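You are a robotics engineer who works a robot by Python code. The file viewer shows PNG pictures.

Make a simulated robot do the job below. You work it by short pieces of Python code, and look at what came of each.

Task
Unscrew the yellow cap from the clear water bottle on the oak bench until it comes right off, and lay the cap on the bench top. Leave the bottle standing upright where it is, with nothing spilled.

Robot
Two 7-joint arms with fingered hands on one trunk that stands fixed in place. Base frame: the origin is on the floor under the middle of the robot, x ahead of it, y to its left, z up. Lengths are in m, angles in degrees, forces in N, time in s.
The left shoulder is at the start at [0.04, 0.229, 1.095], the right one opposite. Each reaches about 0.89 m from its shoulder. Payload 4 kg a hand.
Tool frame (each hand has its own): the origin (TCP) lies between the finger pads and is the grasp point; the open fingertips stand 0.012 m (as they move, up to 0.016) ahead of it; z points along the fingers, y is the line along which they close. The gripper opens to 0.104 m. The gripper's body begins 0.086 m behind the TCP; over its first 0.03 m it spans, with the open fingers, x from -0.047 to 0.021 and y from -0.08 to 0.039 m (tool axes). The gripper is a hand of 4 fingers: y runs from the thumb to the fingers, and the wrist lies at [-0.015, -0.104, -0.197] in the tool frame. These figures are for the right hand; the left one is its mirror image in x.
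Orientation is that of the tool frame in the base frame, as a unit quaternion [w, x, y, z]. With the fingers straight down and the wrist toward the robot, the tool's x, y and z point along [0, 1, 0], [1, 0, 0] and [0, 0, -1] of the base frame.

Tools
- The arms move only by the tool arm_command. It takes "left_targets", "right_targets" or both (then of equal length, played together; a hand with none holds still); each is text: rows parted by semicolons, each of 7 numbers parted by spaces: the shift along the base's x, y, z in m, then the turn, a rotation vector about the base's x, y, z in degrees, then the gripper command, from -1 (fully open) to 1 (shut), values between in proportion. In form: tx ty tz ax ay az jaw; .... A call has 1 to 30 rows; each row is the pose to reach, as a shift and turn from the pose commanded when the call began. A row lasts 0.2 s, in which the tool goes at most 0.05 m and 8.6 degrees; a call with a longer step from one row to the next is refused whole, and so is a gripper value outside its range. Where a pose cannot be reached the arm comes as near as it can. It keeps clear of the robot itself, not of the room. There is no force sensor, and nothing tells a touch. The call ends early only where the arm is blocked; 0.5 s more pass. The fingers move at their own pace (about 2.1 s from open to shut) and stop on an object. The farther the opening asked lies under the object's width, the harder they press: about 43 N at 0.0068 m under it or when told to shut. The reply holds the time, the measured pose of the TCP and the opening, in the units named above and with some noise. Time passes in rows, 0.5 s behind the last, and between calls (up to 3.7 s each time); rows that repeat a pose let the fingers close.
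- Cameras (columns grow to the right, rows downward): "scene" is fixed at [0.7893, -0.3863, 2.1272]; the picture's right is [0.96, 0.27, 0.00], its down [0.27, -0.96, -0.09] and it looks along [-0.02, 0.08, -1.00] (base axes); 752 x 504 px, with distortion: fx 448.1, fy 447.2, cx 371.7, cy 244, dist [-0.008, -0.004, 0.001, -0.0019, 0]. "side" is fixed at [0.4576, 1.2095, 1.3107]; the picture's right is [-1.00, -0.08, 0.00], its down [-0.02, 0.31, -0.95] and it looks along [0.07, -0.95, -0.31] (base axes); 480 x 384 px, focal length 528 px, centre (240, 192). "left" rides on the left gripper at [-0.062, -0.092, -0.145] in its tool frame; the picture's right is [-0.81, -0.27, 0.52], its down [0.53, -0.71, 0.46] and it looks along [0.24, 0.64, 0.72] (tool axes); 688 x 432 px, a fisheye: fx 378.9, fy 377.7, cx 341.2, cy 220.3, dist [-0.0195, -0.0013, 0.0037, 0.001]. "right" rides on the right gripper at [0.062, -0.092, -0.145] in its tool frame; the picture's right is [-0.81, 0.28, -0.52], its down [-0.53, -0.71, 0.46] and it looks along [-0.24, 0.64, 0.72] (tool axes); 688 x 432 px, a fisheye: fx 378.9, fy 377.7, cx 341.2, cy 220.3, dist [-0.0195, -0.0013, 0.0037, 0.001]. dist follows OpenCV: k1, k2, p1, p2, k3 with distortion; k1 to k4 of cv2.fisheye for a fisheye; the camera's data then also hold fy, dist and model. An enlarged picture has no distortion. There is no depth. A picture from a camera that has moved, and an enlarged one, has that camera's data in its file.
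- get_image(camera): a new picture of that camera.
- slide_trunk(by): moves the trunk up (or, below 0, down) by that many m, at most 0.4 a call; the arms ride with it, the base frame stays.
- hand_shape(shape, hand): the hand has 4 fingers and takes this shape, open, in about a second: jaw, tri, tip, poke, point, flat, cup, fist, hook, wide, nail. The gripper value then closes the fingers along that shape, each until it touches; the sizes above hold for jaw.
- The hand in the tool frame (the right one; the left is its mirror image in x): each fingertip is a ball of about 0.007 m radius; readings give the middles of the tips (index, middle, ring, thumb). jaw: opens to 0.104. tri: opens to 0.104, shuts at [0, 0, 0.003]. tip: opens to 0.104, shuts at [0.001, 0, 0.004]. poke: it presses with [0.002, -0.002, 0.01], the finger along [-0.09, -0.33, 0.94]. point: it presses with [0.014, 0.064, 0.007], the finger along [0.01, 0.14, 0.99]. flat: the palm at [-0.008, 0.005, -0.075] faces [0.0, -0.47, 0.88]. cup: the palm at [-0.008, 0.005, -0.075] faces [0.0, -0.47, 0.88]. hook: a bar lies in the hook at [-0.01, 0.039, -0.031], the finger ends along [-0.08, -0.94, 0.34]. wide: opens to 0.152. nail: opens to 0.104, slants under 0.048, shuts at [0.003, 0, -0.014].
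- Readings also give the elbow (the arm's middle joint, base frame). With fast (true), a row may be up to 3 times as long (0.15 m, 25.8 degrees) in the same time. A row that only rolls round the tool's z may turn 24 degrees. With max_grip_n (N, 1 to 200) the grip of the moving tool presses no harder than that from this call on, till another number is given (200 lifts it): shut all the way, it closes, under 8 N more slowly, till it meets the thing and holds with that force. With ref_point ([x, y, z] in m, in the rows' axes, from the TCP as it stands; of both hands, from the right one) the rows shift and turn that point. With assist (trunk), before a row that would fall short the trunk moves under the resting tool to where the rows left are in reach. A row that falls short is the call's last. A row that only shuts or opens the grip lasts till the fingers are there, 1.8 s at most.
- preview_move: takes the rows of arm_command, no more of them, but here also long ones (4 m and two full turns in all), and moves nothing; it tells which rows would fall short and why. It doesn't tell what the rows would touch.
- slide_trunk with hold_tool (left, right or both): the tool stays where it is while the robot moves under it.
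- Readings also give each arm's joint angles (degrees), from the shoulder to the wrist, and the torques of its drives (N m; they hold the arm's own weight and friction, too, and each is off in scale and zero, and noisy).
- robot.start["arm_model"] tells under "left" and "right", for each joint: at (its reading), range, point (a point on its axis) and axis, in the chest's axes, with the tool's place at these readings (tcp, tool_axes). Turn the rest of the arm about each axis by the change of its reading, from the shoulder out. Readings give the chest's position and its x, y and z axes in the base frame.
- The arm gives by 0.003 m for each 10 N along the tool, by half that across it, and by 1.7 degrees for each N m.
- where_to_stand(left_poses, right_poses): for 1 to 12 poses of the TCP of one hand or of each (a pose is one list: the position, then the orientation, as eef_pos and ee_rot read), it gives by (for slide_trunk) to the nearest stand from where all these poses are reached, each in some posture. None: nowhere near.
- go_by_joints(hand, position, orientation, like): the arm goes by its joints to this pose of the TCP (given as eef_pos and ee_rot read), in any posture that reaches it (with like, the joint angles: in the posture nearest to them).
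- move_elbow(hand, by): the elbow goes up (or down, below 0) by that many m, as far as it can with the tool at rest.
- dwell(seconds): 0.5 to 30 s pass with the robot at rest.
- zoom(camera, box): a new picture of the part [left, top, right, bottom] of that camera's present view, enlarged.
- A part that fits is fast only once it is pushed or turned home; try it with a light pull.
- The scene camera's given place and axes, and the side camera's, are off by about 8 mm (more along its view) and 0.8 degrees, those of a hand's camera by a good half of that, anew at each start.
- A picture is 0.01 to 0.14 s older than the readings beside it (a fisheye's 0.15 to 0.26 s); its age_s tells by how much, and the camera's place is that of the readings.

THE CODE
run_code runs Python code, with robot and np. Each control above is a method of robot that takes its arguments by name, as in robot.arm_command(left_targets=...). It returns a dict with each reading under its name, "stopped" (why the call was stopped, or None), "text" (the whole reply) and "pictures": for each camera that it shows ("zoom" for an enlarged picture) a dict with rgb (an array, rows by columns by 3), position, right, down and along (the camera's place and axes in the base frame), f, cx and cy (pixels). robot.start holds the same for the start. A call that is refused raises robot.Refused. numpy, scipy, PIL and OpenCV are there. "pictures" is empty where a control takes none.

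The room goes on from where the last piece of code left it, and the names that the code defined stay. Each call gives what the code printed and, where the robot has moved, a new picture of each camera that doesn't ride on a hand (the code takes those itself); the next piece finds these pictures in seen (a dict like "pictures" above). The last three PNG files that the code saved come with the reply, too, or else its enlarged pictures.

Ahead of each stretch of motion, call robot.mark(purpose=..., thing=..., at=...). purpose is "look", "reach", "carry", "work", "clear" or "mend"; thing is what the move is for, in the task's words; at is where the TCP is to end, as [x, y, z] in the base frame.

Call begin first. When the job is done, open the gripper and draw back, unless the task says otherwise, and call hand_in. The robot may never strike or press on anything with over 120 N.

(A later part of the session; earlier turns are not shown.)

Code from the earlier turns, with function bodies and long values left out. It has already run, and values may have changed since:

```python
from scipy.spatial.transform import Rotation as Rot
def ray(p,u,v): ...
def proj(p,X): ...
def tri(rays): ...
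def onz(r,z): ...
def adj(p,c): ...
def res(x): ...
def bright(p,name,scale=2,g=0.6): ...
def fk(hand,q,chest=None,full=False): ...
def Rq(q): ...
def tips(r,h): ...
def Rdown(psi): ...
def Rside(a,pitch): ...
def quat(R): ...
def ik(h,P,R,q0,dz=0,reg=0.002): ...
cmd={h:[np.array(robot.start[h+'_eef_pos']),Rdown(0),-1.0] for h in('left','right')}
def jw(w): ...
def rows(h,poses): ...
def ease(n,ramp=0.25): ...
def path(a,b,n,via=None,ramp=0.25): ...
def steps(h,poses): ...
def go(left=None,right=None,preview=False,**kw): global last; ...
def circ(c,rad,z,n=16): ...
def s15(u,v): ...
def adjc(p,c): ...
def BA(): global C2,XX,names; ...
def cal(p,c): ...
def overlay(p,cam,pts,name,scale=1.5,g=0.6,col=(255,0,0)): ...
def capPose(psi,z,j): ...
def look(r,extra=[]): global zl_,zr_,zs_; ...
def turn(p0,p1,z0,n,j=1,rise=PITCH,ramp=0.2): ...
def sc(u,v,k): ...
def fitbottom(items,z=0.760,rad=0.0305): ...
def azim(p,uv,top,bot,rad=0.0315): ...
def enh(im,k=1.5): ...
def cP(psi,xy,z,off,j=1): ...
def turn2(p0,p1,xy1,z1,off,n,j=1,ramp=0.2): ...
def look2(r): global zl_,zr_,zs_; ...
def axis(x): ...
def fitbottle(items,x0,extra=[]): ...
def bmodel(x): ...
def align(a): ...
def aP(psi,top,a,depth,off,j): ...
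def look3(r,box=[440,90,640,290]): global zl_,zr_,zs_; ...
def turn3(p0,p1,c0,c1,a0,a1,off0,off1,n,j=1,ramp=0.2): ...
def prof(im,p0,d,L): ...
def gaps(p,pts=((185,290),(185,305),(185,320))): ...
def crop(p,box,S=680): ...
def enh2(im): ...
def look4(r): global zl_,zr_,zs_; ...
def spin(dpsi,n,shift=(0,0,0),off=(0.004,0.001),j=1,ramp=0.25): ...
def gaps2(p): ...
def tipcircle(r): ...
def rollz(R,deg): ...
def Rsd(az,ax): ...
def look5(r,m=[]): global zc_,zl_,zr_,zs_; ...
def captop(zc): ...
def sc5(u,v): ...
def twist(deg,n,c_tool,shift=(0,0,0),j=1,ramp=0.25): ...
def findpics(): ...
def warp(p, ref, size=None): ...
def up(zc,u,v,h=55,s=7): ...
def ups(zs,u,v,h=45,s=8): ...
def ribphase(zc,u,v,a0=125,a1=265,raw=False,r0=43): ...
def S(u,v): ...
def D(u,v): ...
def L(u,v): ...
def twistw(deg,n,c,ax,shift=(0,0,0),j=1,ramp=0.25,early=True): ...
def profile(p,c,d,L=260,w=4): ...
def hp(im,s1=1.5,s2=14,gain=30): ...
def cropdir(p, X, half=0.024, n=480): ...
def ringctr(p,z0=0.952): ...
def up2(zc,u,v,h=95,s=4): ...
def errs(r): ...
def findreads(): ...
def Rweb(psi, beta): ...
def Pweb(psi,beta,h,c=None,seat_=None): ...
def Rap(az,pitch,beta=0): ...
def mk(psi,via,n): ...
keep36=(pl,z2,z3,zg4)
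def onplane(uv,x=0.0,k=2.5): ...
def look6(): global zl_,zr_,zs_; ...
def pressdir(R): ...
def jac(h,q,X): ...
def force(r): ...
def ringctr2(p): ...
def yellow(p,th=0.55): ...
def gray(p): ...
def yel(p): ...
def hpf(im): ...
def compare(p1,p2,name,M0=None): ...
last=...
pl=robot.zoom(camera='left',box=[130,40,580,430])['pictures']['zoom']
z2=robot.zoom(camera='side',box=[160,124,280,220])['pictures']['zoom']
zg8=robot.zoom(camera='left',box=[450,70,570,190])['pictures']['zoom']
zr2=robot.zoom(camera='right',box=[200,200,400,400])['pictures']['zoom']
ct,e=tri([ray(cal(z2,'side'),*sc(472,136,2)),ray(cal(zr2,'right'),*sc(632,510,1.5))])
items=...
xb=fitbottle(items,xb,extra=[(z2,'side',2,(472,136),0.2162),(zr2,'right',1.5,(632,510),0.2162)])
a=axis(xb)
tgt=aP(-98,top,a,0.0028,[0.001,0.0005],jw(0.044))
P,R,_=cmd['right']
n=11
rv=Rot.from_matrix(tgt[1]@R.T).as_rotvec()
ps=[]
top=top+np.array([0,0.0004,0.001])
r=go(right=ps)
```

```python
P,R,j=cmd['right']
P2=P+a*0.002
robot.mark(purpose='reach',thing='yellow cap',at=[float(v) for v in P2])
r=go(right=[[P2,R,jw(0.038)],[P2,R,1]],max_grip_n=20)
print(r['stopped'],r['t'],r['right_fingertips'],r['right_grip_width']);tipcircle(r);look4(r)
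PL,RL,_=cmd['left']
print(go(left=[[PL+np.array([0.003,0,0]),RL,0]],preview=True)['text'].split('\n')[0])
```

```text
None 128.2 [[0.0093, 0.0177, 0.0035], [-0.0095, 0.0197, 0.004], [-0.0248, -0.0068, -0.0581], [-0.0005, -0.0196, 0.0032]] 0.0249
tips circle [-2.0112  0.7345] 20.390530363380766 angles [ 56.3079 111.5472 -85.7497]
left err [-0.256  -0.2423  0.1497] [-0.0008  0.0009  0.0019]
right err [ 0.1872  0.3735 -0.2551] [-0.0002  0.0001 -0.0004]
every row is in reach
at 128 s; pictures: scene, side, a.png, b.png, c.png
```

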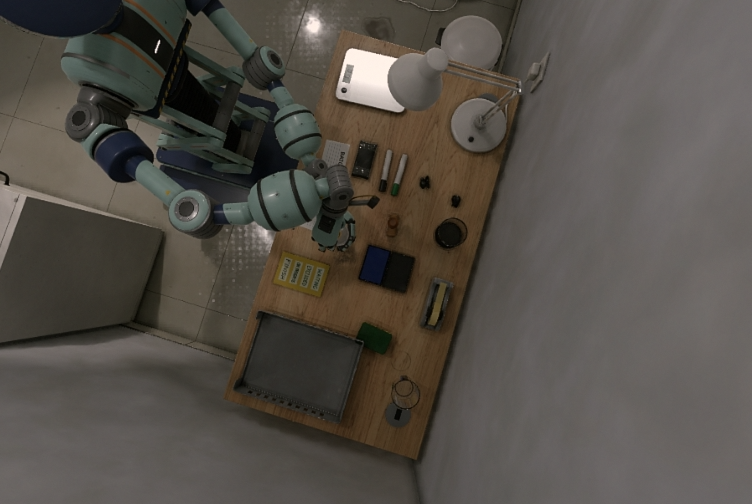

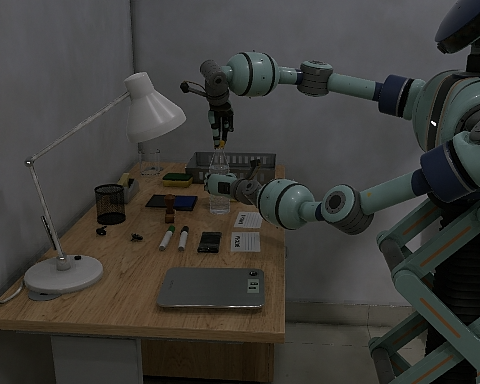

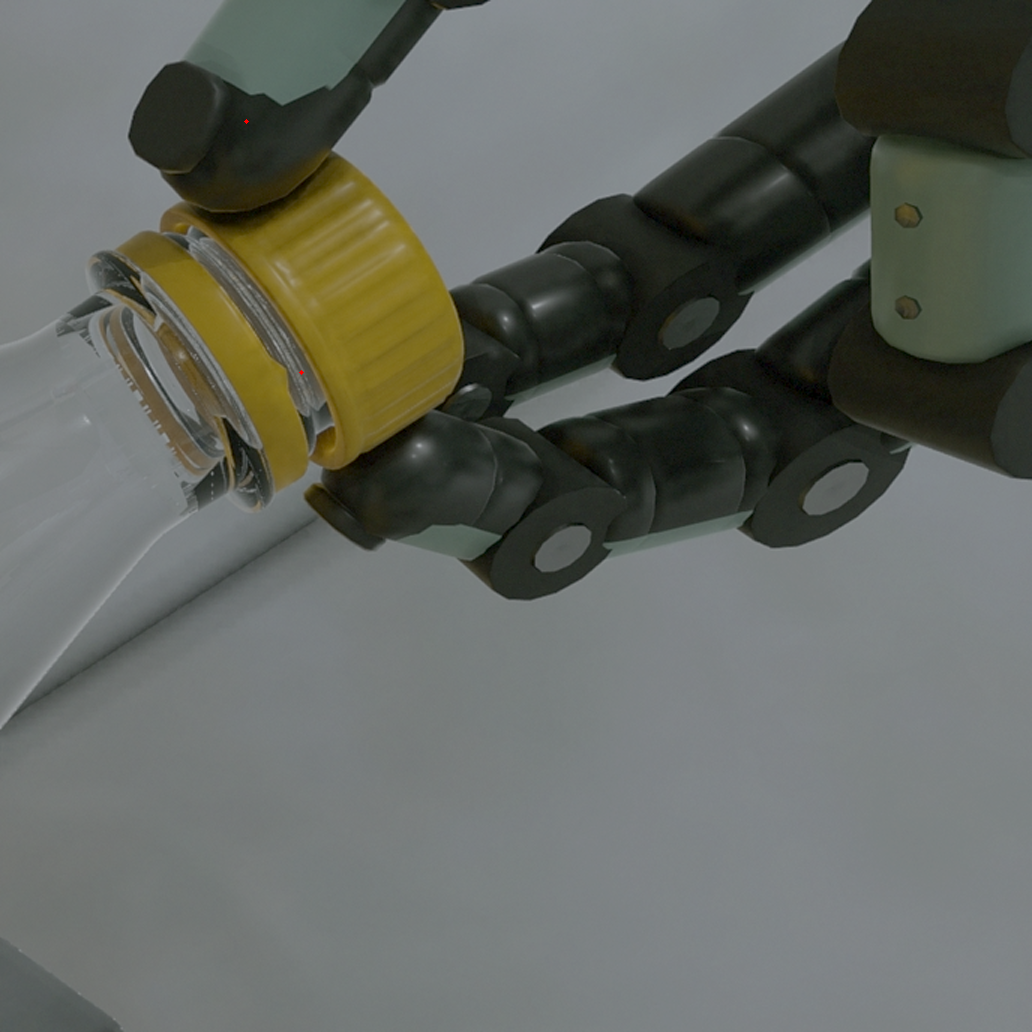

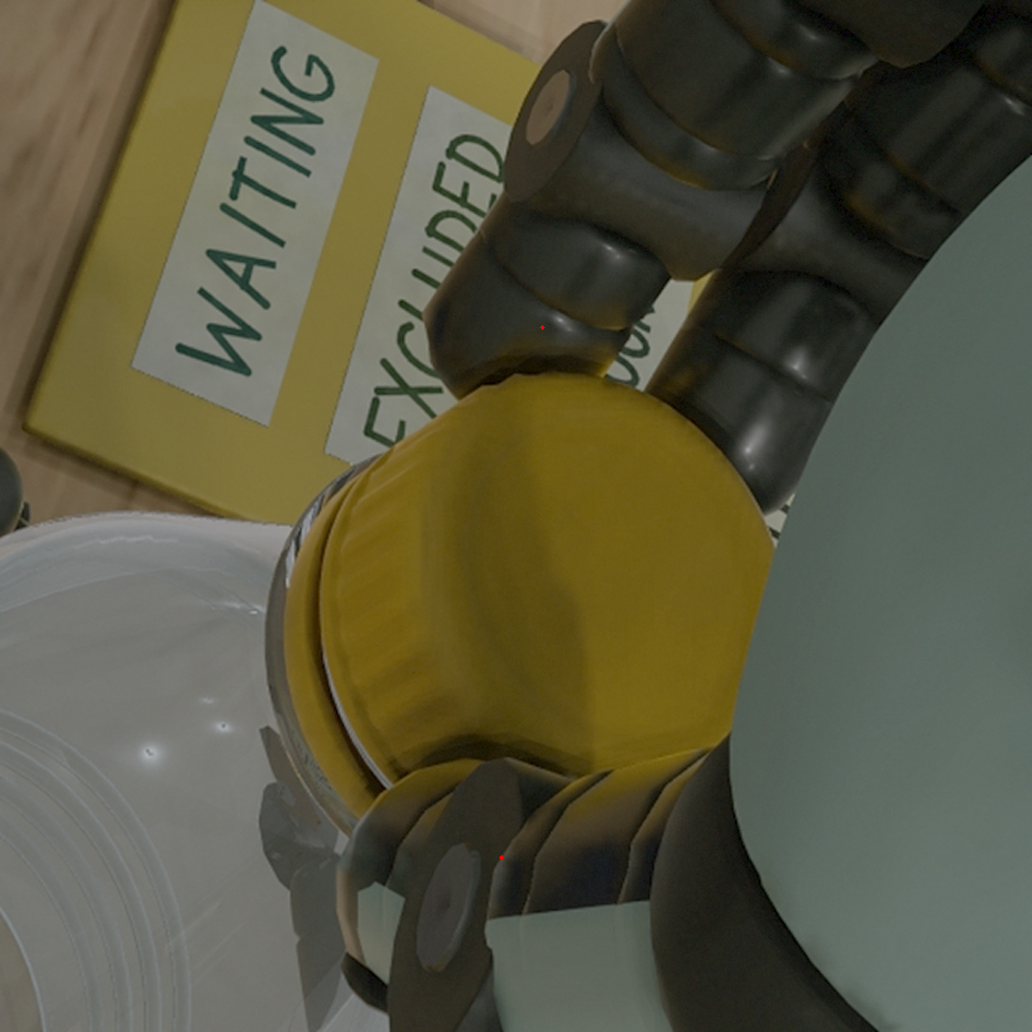

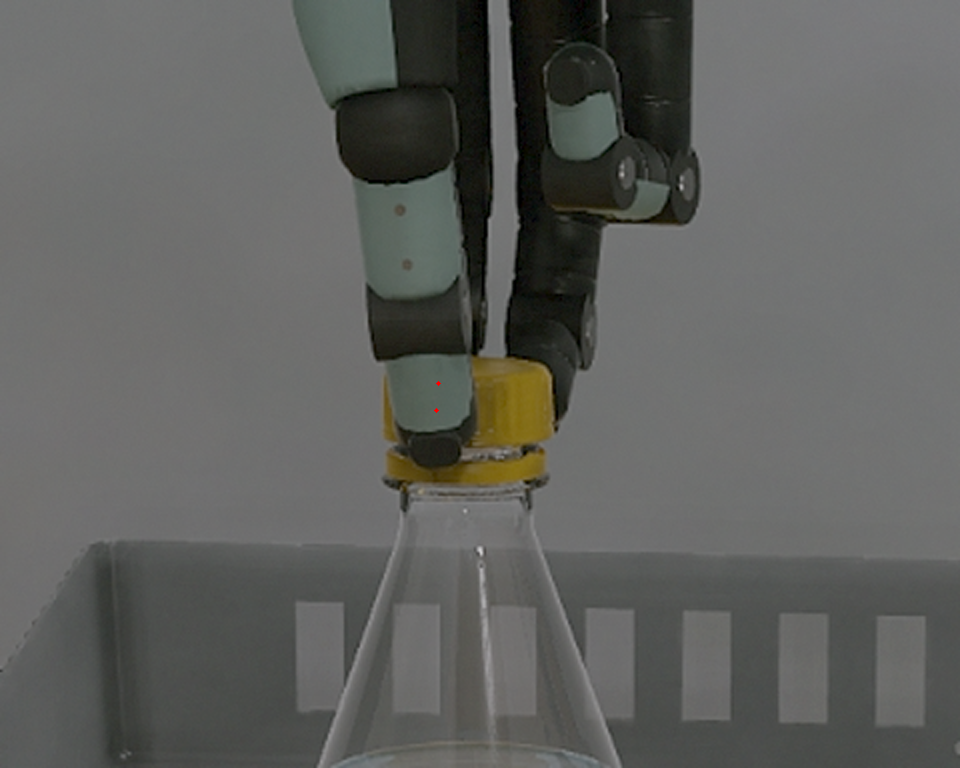

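```python
P,R,_=cmd['right'];PL,RL,_=cmd['left']
top_now=np.array([0.6472,-0.2992,0.9672]);top_new=np.array([0.6490,-0.2965,0.9660])
Q1=align(a).T;rv=Rot.from_matrix(Q1).as_rotvec()
ps=[[P,R,1]];pls=[[PL,RL,jw(0.056)]]
for s,h in((0.15,0.0025),(0.6,0.004),(0.92,0.0035),(1,0.0015),(1,-0.0005)):
    Q=Rot.from_rotvec(rv*s).as_matrix()
    ps.append([top_now+(top_new-top_now)*s+np.array([0,0,h])+Q@(P-top_now),Q@R,1]);pls.append([PL+np.array([0.003,0,0])*s,RL,jw(0.056)])
txt=go(left=pls,right=ps,preview=True)['text'].split('\n')[0];print(txt)
if 'every row' in txt:
    robot.mark(purpose='mend',thing='water bottle',at=[float(v) for v in ps[-1][0]])
    r=go(left=pls,right=ps)
    print(r['stopped'],r['t'],r['right_joint angles'],r['left_fingertips']);errs(r)
    pl=robot.zoom(camera='left',box=[130,40,580,430])['pictures']['zoom'];bright(pl,'a.png',1.5)
    z2=robot.zoom(camera='side',box=[160,124,280,220])['pictures']['zoom'];bright(z2,'b.png',2)
    pr=robot.zoom(camera='right',box=[100,160,400,430])['pictures']['zoom'];bright(pr,'c.png',1.5)
```

```text
every row is in reach
None 130.7 [105.5, 24.6, -107.2, 61.8, 78.7, -111.7, 128.0] [[-0.006, 0.0372, 0.0046], [0.0104, 0.0346, 0.0037], [0.0264, 0.0346, -0.0004], [0.0002, -0.035, 0.0032]]
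left err [-0.14 -0.35  0.14] [-2.5  0.4  1.1] [26.05, -10.58, 0.77, 5.97, -0.2, 0.74, -0.04]
right err [ 0.02  0.34 -0.15] [-2.9  0.6 -0.7] [26.26, -1.26, 5.55, -2.35, -0.4, -0.6, 0.13]
at 131 s; pictures: scene, side, a.png, b.png, c.png
```

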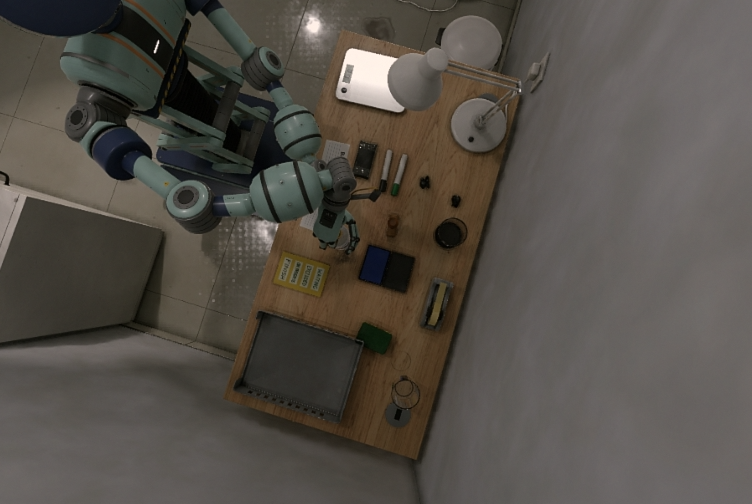

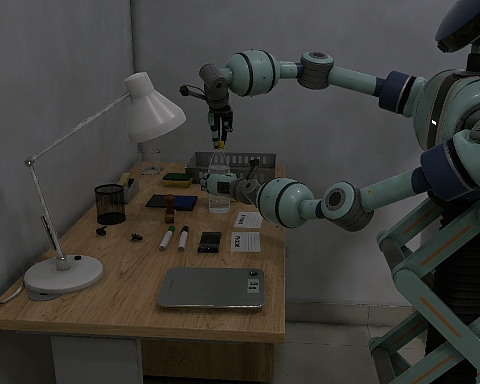

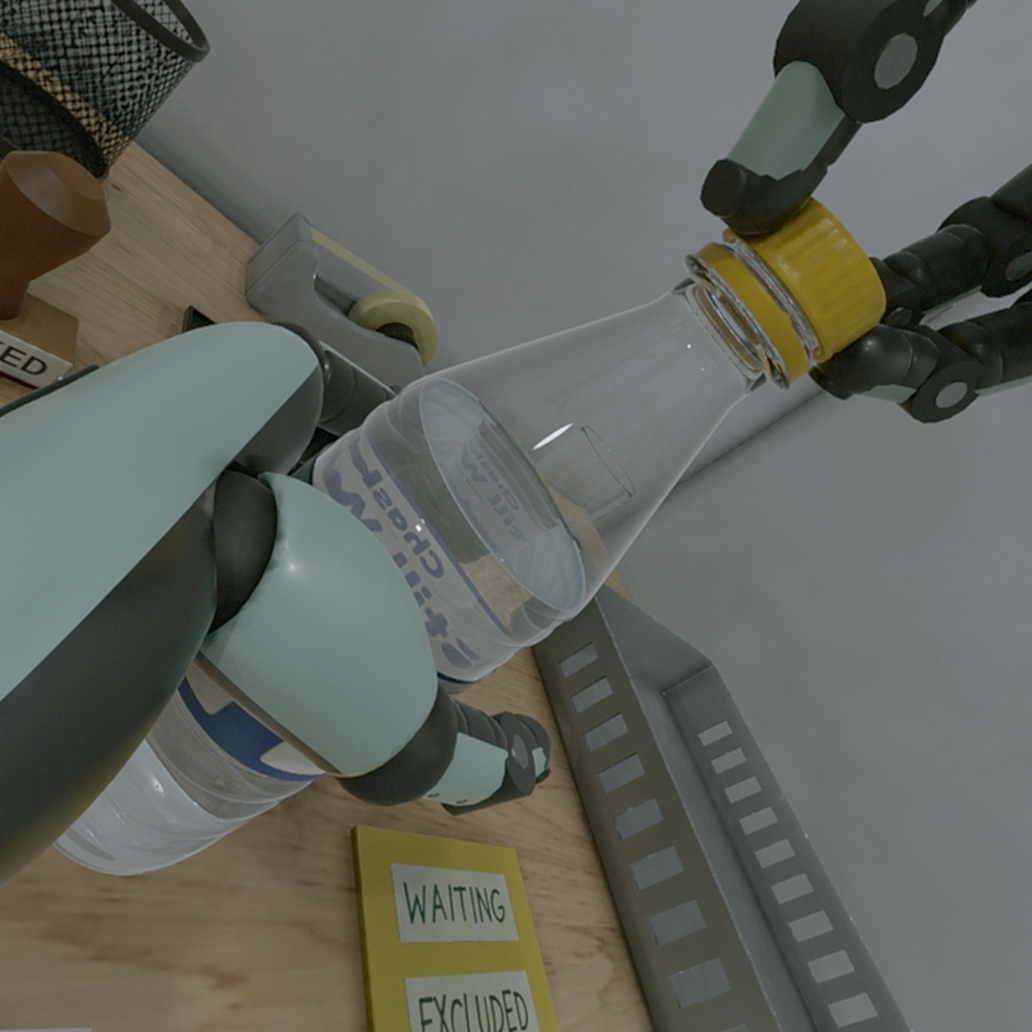

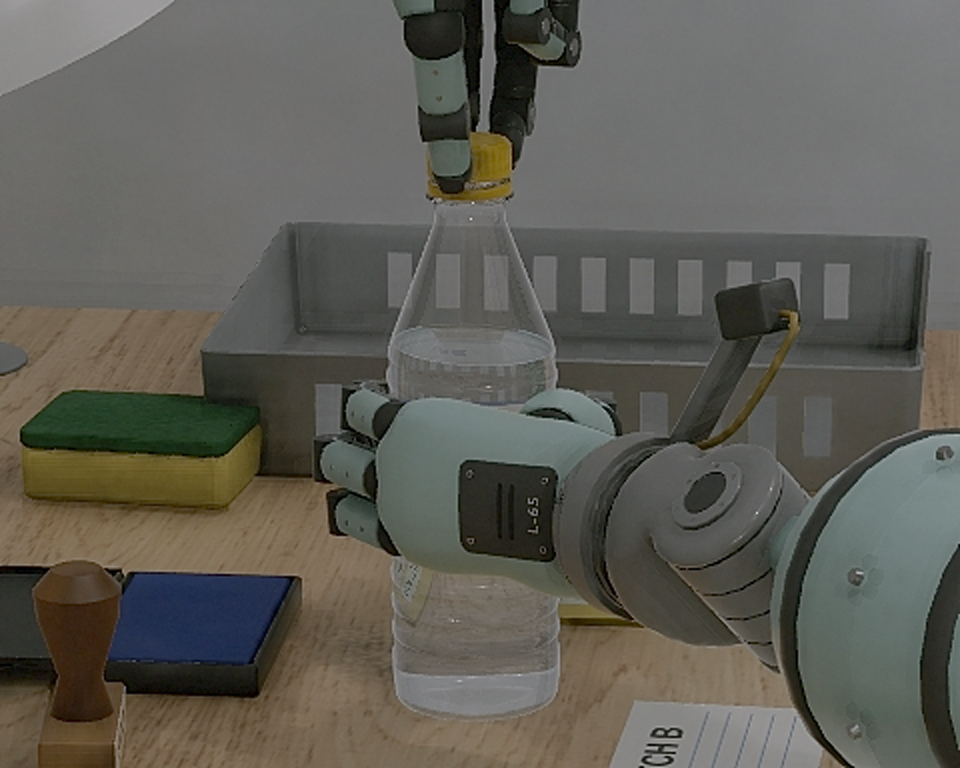

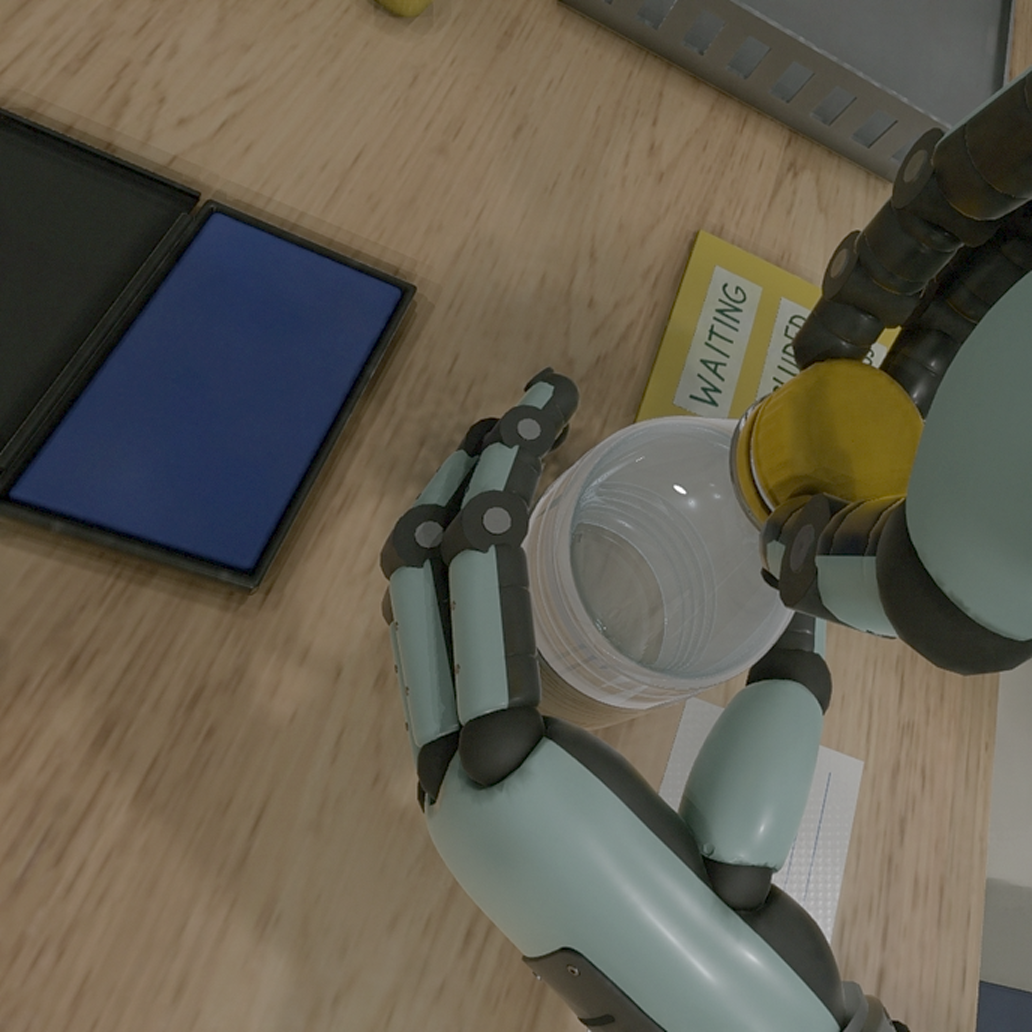

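```python
PL,RL,_=cmd['left']
robot.mark(purpose='reach',thing='water bottle',at=[float(v) for v in PL])
r=go(left=[[PL,RL,1]],max_grip_n=11)
print(r['stopped'],r['t'],r['left_fingertips'],r['left_grip_width']);errs(r)
pl=robot.zoom(camera='left',box=[130,40,580,430])['pictures']['zoom'];bright(pl,'a.png',1.5)
z2=robot.zoom(camera='side',box=[160,124,280,220])['pictures']['zoom'];bright(z2,'b.png',2)
zg9=robot.zoom(camera='left',box=[450,70,570,190])['pictures']['zoom']
ps=spin(186,12,shift=(0,0,-0.0018),off=(0,0.0005),ramp=0.2)
print(steps('right',ps),go(right=ps,preview=True)['text'].split('\n')[0])
```

```text
None 132.0 [[-0.0056, 0.0384, 0.003], [0.011, 0.0184, 0.0049], [0.0287, 0.0247, 0.0008], [-0.0004, -0.0271, 0.0031]] 0.0401
left err [-0.14 -0.24  0.26] [-2.   1.1  0.8] [26.55, -9.94, 1.15, 4.78, -0.21, 0.97, -0.02]
right err [ 0.15  0.45 -0.15] [-2.8  0.5 -0.8] [25.61, -1.1, 5.58, -2.23, -0.44, -0.35, 0.2]
[np.float64(0.0002502073159180177), np.float64(19.24137931034485)] right hand would fall short: row 11, 12 (row 11: joint 3, 6 at its end (1 is at the shoulder); short by 0.002 m and 146.0 degrees; another posture of the arm reaches the last pose; with assist the robot looks for a place from which the rows are in reach)
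at 132 s; pictures: scene, side, a.png, b.png
```

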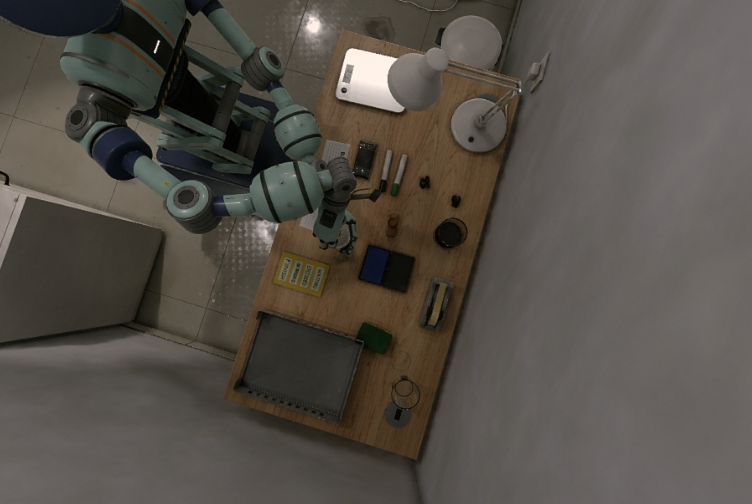

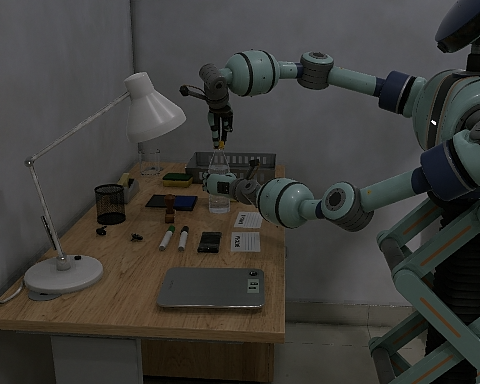

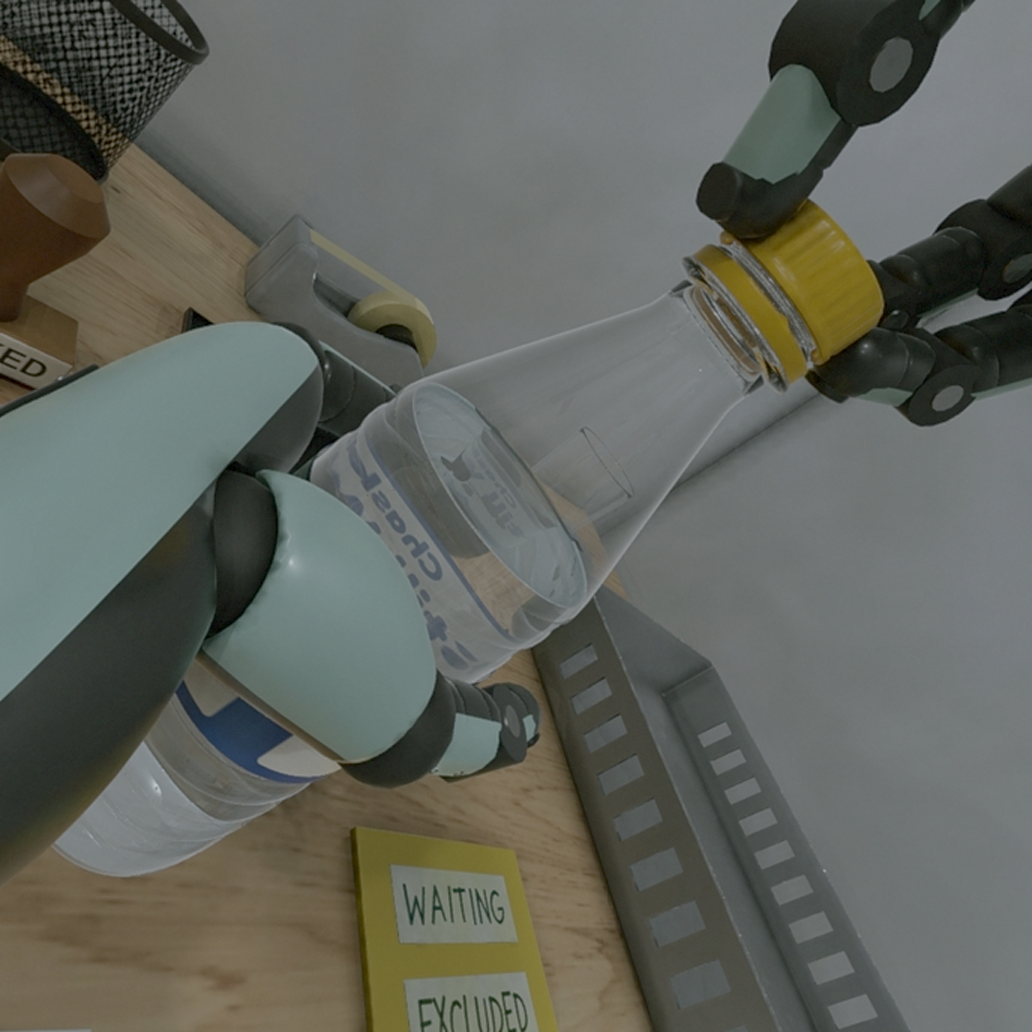

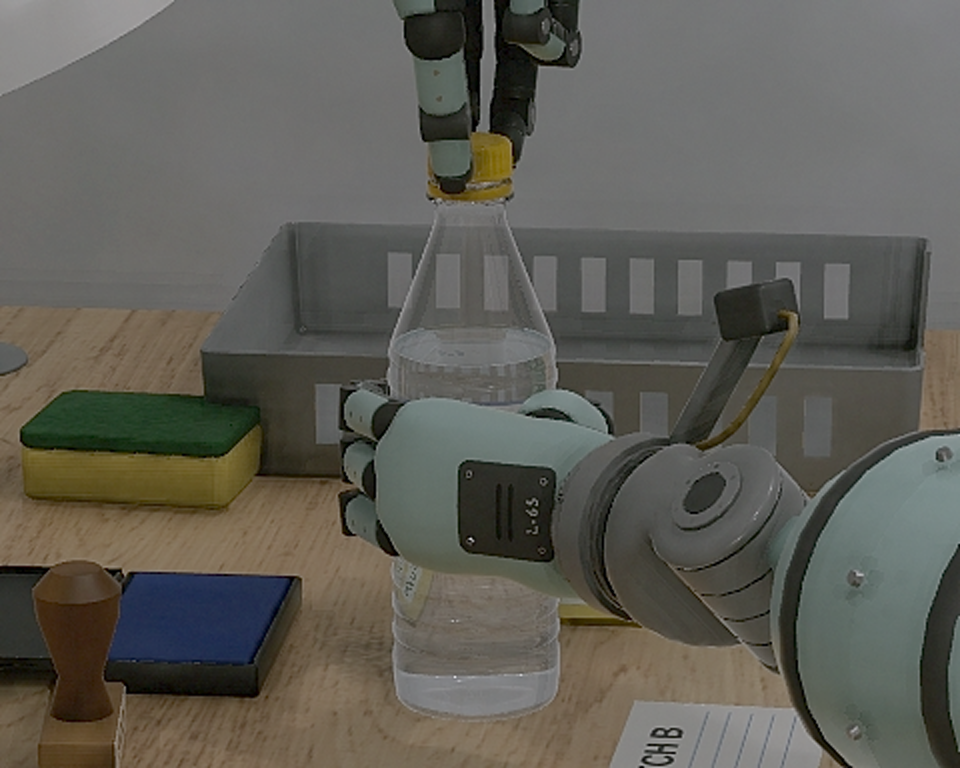

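```python
ps=spin(178,12,shift=(0,0,-0.0018),off=(0,0.0005),ramp=0.2)
txt=go(right=ps,preview=True)['text'].split('\n')[0];print(txt)
if 'every row' in txt:
    robot.mark(purpose='work',thing='yellow cap',at=[float(v) for v in ps[-1][0]])
    r=go(right=ps)
    print(r['stopped'],r['t'],r['right_joint angles'],r['right_fingertips'],r['right_grip_width'],r['left_fingertips']);errs(r)
    pl=robot.zoom(camera='left',box=[130,40,580,430])['pictures']['zoom'];bright(pl,'a.png',1.5)
    z2=robot.zoom(camera='side',box=[160,124,280,220])['pictures']['zoom'];bright(z2,'b.png',2)
    zg10=robot.zoom(camera='left',box=[450,70,570,190])['pictures']['zoom'];bright(zg10,'c.png',1.5)
```

```text
every row is in reach
None 135.7 [92.9, 41.3, -79.4, 53.0, 118.3, -85.8, -66.7] [[0.0093, 0.0177, 0.0035], [-0.0081, 0.0188, 0.0035], [-0.0251, -0.0038, -0.0647], [0.0002, -0.0194, 0.0028]] 0.0213 [[-0.006, 0.0316, 0.0028], [0.0099, 0.0165, 0.0034], [0.0263, 0.0231, -0.0005], [0.0001, -0.0212, 0.0019]]
left err [-0.19 -0.3   0.21] [-1.7  1.2  1. ] [27.38, -8.47, 1.37, 5.39, -0.18, 0.93, -0.06]
right err [ 0.23 -0.02 -0.1 ] [-0.3  1.2  0.6] [24.34, 0.66, 5.99, 0.58, 0.21, 0.41, 0.11]
at 136 s; pictures: scene, side, a.png, b.png, c.png
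```

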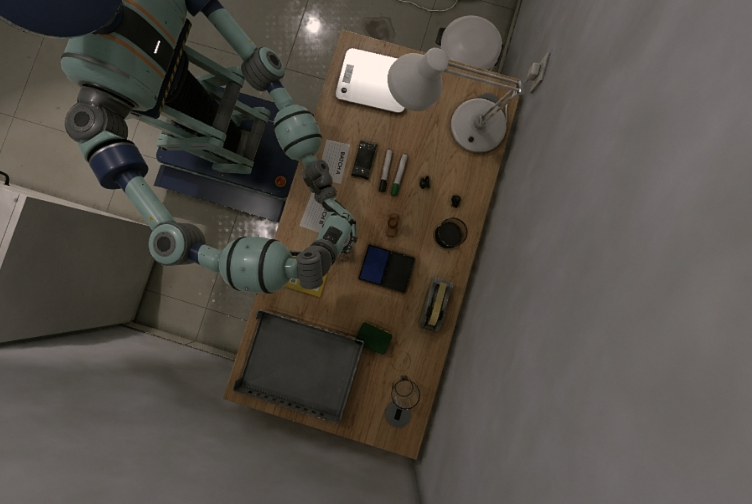

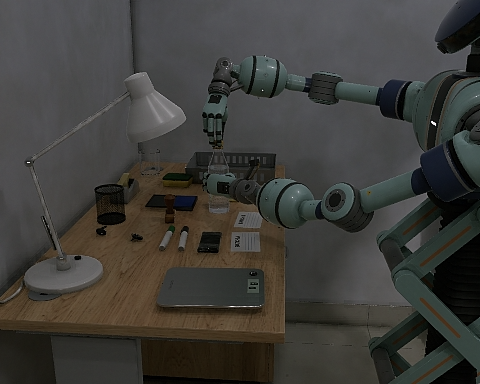

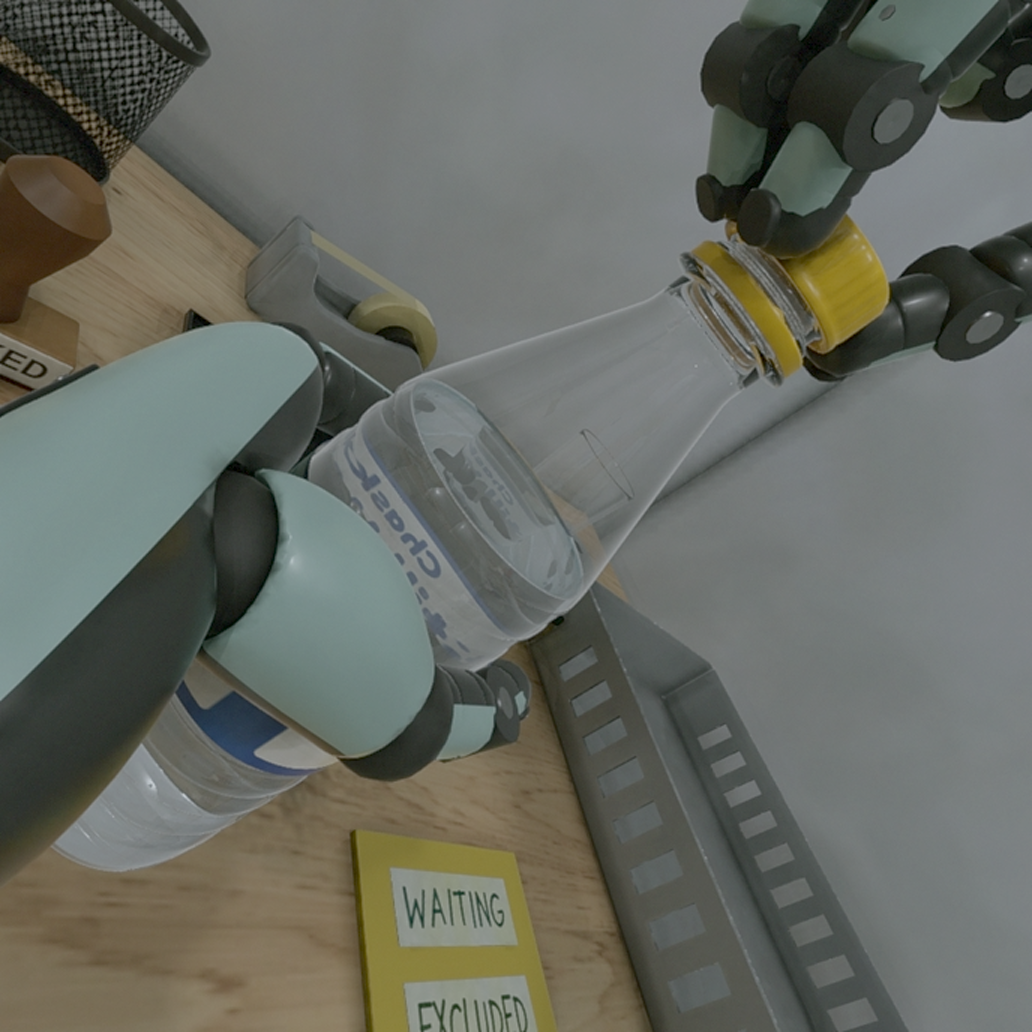

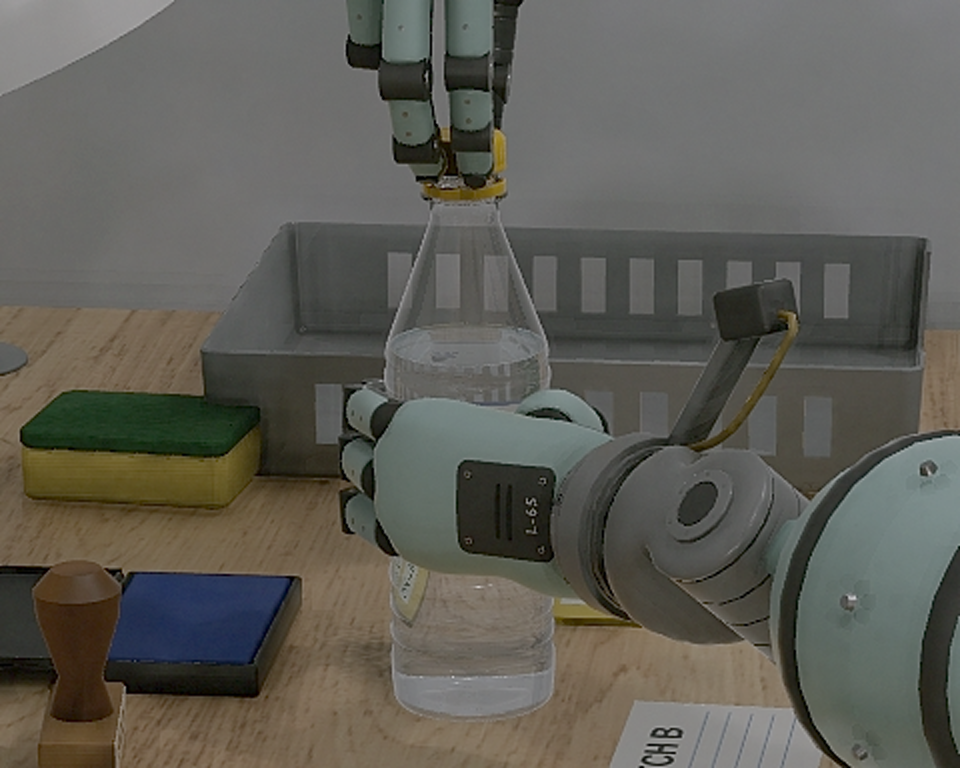

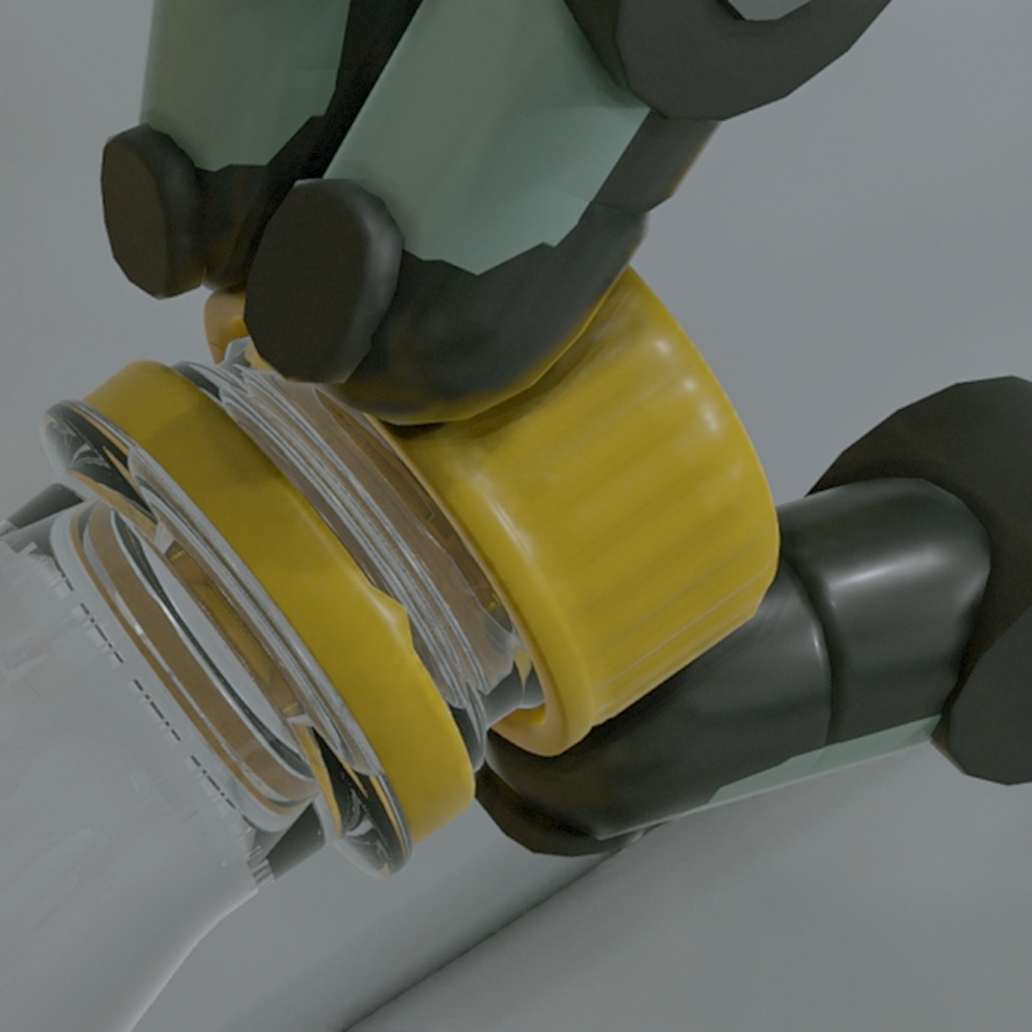

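```python
print([l for l in r['text'].split('\n') if 'allow' in l])
for d_ in(40,55,70,85):
    ps=spin(d_,5,shift=(0,0,-0.001),off=(0,0.0005),ramp=0.2)
    print(d_,go(right=ps,preview=True)['text'].split('\n')[0][:150])
def gapmm(p):
    I=yel(p);v,u=np.nonzero((I>0.7)&(p['rgb'][...,0]>60));c0=np.array([u.min(),v[u<u.min()+6].mean()])
    out=[]
    for off in((85,75),(105,95),(120,115)):
        t,vv=profile(p,c0+off,(0.82,-0.57),L=260);y=(vv[:,0]-vv[:,2])/(vv[:,0]+vv[:,2]+1)
        i=np.where(np.diff((y>0.68).astype(int))!=0)[0];out.append(np.round(np.diff(t[i]),1).tolist())
    print(out)
for p in(keep36[3],zg8,zg9,zg10): gapmm(p)
```

```text
["right joints allow a turn about the tool's z of: [200.0, -10.0]"]
40 right hand would fall short: row 3, 4, 5 (row 3: the arm is stretched; short by 0.002 m and 5.0 degrees; no clear posture reaches the last pose from h
55 right hand would fall short: row 3, 4, 5 (row 3: the arm is stretched; short by 0.001 m and 15.0 degrees; no clear posture reaches the last pose from 
70 right hand would fall short: row 2, 3, 4, 5 (row 2: the arm is stretched; short by 0.002 m and 6.0 degrees; no clear posture reaches the last pose fro
85 right hand would fall short: row 2, 3, 4, 5 (row 2: the arm is stretched; short by 0.001 m and 12.0 degrees; no clear posture reaches the last pose fr
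[[5.0, 3.2, 2.0, 0.2, 26.5, 20.5, 8.2, 115.5, 30.2, 11.8], [10.2, 3.2, 1.5, 1.5, 27.5, 15.8, 28.8, 102.5, 28.8, 10.8, 2.8], [3.5, 4.2, 1.5, 1.5, 28.0, 17.8, 23.8, 27.2, 106.0, 12.8]]
[[5.8, 3.0, 39.2, 19.2, 23.0, 23.5, 3.0, 0.8, 1.0, 0.2, 1.2, 3.2, 4.8, 1.0, 1.5, 1.5, 15.2, 8.5, 10.5, 3.8, 1.2, 1.5, 45.8], [10.2, 3.5, 1.8, 0.8, 37.2, 16.5, 26.2, 98.0, 33.5], [37.5, 19.5, 8.0, 3.0, 2.0, 123.2, 19.8]]
[[5.5, 3.8, 41.2, 17.0, 22.2, 132.8], [2.0, 5.5, 0.8, 1.2, 39.8, 21.0, 5.2, 1.2, 14.2, 68.5, 3.8, 16.8, 5.0, 1.8], [0.2, 1.0, 40.2]]
[[71.8, 3.2], [3.2, 6.0, 65.0, 0.5, 5.5, 73.8, 33.2, 1.5, 2.0], [1.8, 0.5, 64.2, 1.0, 4.8, 19.0, 12.0, 1.5, 6.2]]
at 136 s; pictures: scene, side
```

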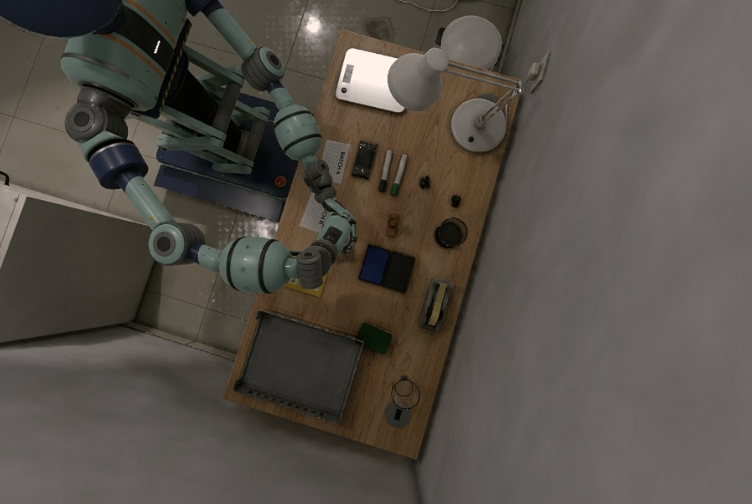

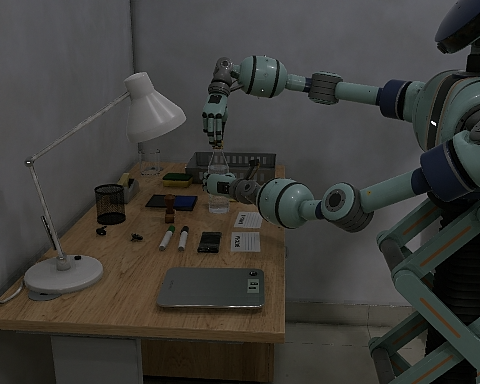

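```python
print(cmd)
print(last['text'][:1500])
z=robot.zoom(camera='left',box=[450,70,570,190]); 
from PIL import Image
Image.fromarray(z['pictures']['zoom']['rgb']).save('a.png')
z2=robot.zoom(camera='left',box=[130,40,580,430]); Image.fromarray(z2['pictures']['zoom']['rgb']).save('b.png')
```

```text
{'left': [array([ 0.6479, -0.3292,  0.8514]), array([[-0.0215,  0.9976,  0.0661],
       [ 0.1078,  0.068 , -0.9918],
       [-0.9939, -0.0142, -0.109 ]]), 1], 'right': [array([ 0.6492, -0.2974,  0.9659]), array([[-0.9848,  0.1736,  0.    ],
       [ 0.1736,  0.9848,  0.    ],
       [-0.    , -0.    , -1.    ]]), 1]}
t: 135.7
left_eef_pos: [0.6462, -0.328, 0.8524]
left_ee_rot: [0.487, 0.504, 0.546, -0.458]
left_grip_width: 0.0336
left_shape: jaw
left_fingertips: [[-0.006, 0.0316, 0.0028], [0.0099, 0.0165, 0.0034], [0.0263, 0.0231, -0.0005], [0.0001, -0.0212, 0.0019]]
left_joint angles: [52.2, -19.9, -56.6, 38.7, -9.6, -1.0, 129.0]
left_joint torques: [27.38, -8.47, 1.37, 5.39, -0.18, 0.93, -0.06]
left_elbow: [0.3009, 0.0876, 0.9176]
right_eef_pos: [0.6489, -0.2962, 0.9665]
right_ee_rot: [0.0, 0.088, 0.996, 0.002]
right_grip_width: 0.0213
right_shape: tri
right_fingertips: [[0.0093, 0.0177, 0.0035], [-0.0081, 0.0188, 0.0035], [-0.0251, -0.0038, -0.0647], [0.0002, -0.0194, 0.0028]]
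right_joint angles: [92.9, 41.3, -79.4, 53.0, 118.3, -85.8, -66.7]
right_joint torques: [24.34, 0.66, 5.99, 0.58, 0.21, 0.41, 0.11]
right_elbow: [0.3208, -0.4346, 1.1146]
right joints allow a turn about the tool's z of: [200.0, -10.0]
trunk travel left (down, up): [-0.3, 0.207]
chest position: [0.0165, 0.0005, 1.0949]
chest axes: [[0.9999, 0.0, -0.014], [0.0, 1.0, 0.0001], [0.014, -0.0001, 0.9999]]
at 136 s; pictures: a.png, b.png
```

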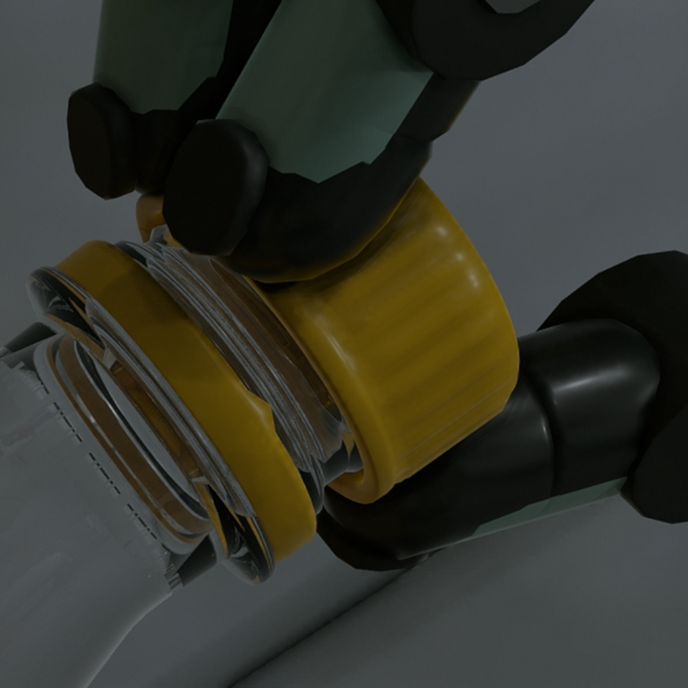

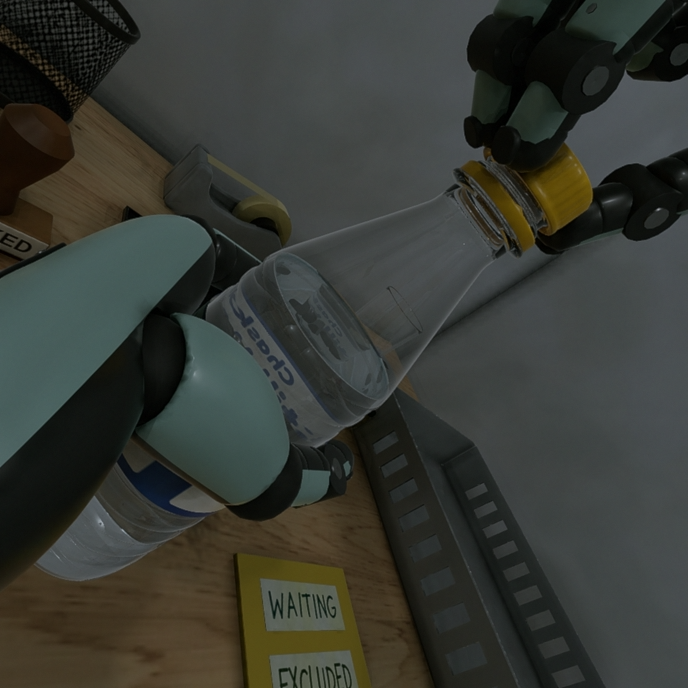

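```python
P,R,_=cmd['right']
robot.mark(purpose='reach',thing='yellow cap',at=[0.649,-0.296,0.966])
jo=jw(0.044)
seq=[[P,R,jo]]+spin(-178,11,off=(0,0.0005),j=jo,ramp=0.2)
r=go(right=seq)
print(r['stopped'],r['right_eef_pos'],r['right_grip_width'],r['right_joint angles'])
P,R,_=cmd['right']
r=go(right=[[P,R,1]],max_grip_n=15)
print(r['text'])
z=robot.zoom(camera='left',box=[450,70,570,190]); Image.fromarray(z['pictures']['zoom']['rgb']).save('a.png')
```

```text
None [0.6477, -0.2958, 0.9658] 0.0449 [106.3, 24.4, -107.9, 61.6, 79.5, -111.4, 127.7]
t: 142.1
left_eef_pos: [0.6446, -0.3296, 0.8532]
left_ee_rot: [0.488, 0.505, 0.546, -0.458]
left_grip_width: 0.0341
left_shape: jaw
left_fingertips: [[-0.0065, 0.0302, 0.0025], [0.0113, 0.0163, 0.0027], [0.0263, 0.0231, -0.0005], [-0.0004, -0.0206, 0.0021]]
left_joint angles: [52.0, -19.9, -56.2, 39.0, -2.3, -1.1, 121.1]
left_joint torques: [25.34, -8.84, 1.51, 5.89, -0.12, 0.65, -0.1]
left_elbow: [0.2992, 0.0881, 0.9133]
right_eef_pos: [0.6475, -0.2957, 0.9659]
right_ee_rot: [-0.001, 0.998, -0.069, -0.002]
right_grip_width: 0.0251
right_shape: tri
right_fingertips: [[0.0089, 0.0193, 0.0034], [-0.0083, 0.0184, 0.0038], [-0.025, -0.0069, -0.0606], [0.0001, -0.0211, 0.0032]]
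right_joint angles: [106.3, 24.5, -107.9, 61.6, 79.5, -111.4, 127.7]
right_joint torques: [25.46, -2.23, 5.57, -1.99, -0.32, -0.53, 0.17]
right_elbow: [0.3533, -0.348, 1.178]
right joints allow a turn about the tool's z of: [20.0, -190.0]
trunk travel left (down, up): [-0.299, 0.208]
chest position: [0.0158, -0.0002, 1.0937]
chest axes: [[0.9999, 0.0, -0.0137], [0.0, 1.0, -0.0001], [0.0137, 0.0001, 0.9999]]
at 142 s; pictures: scene, side, a.png
```

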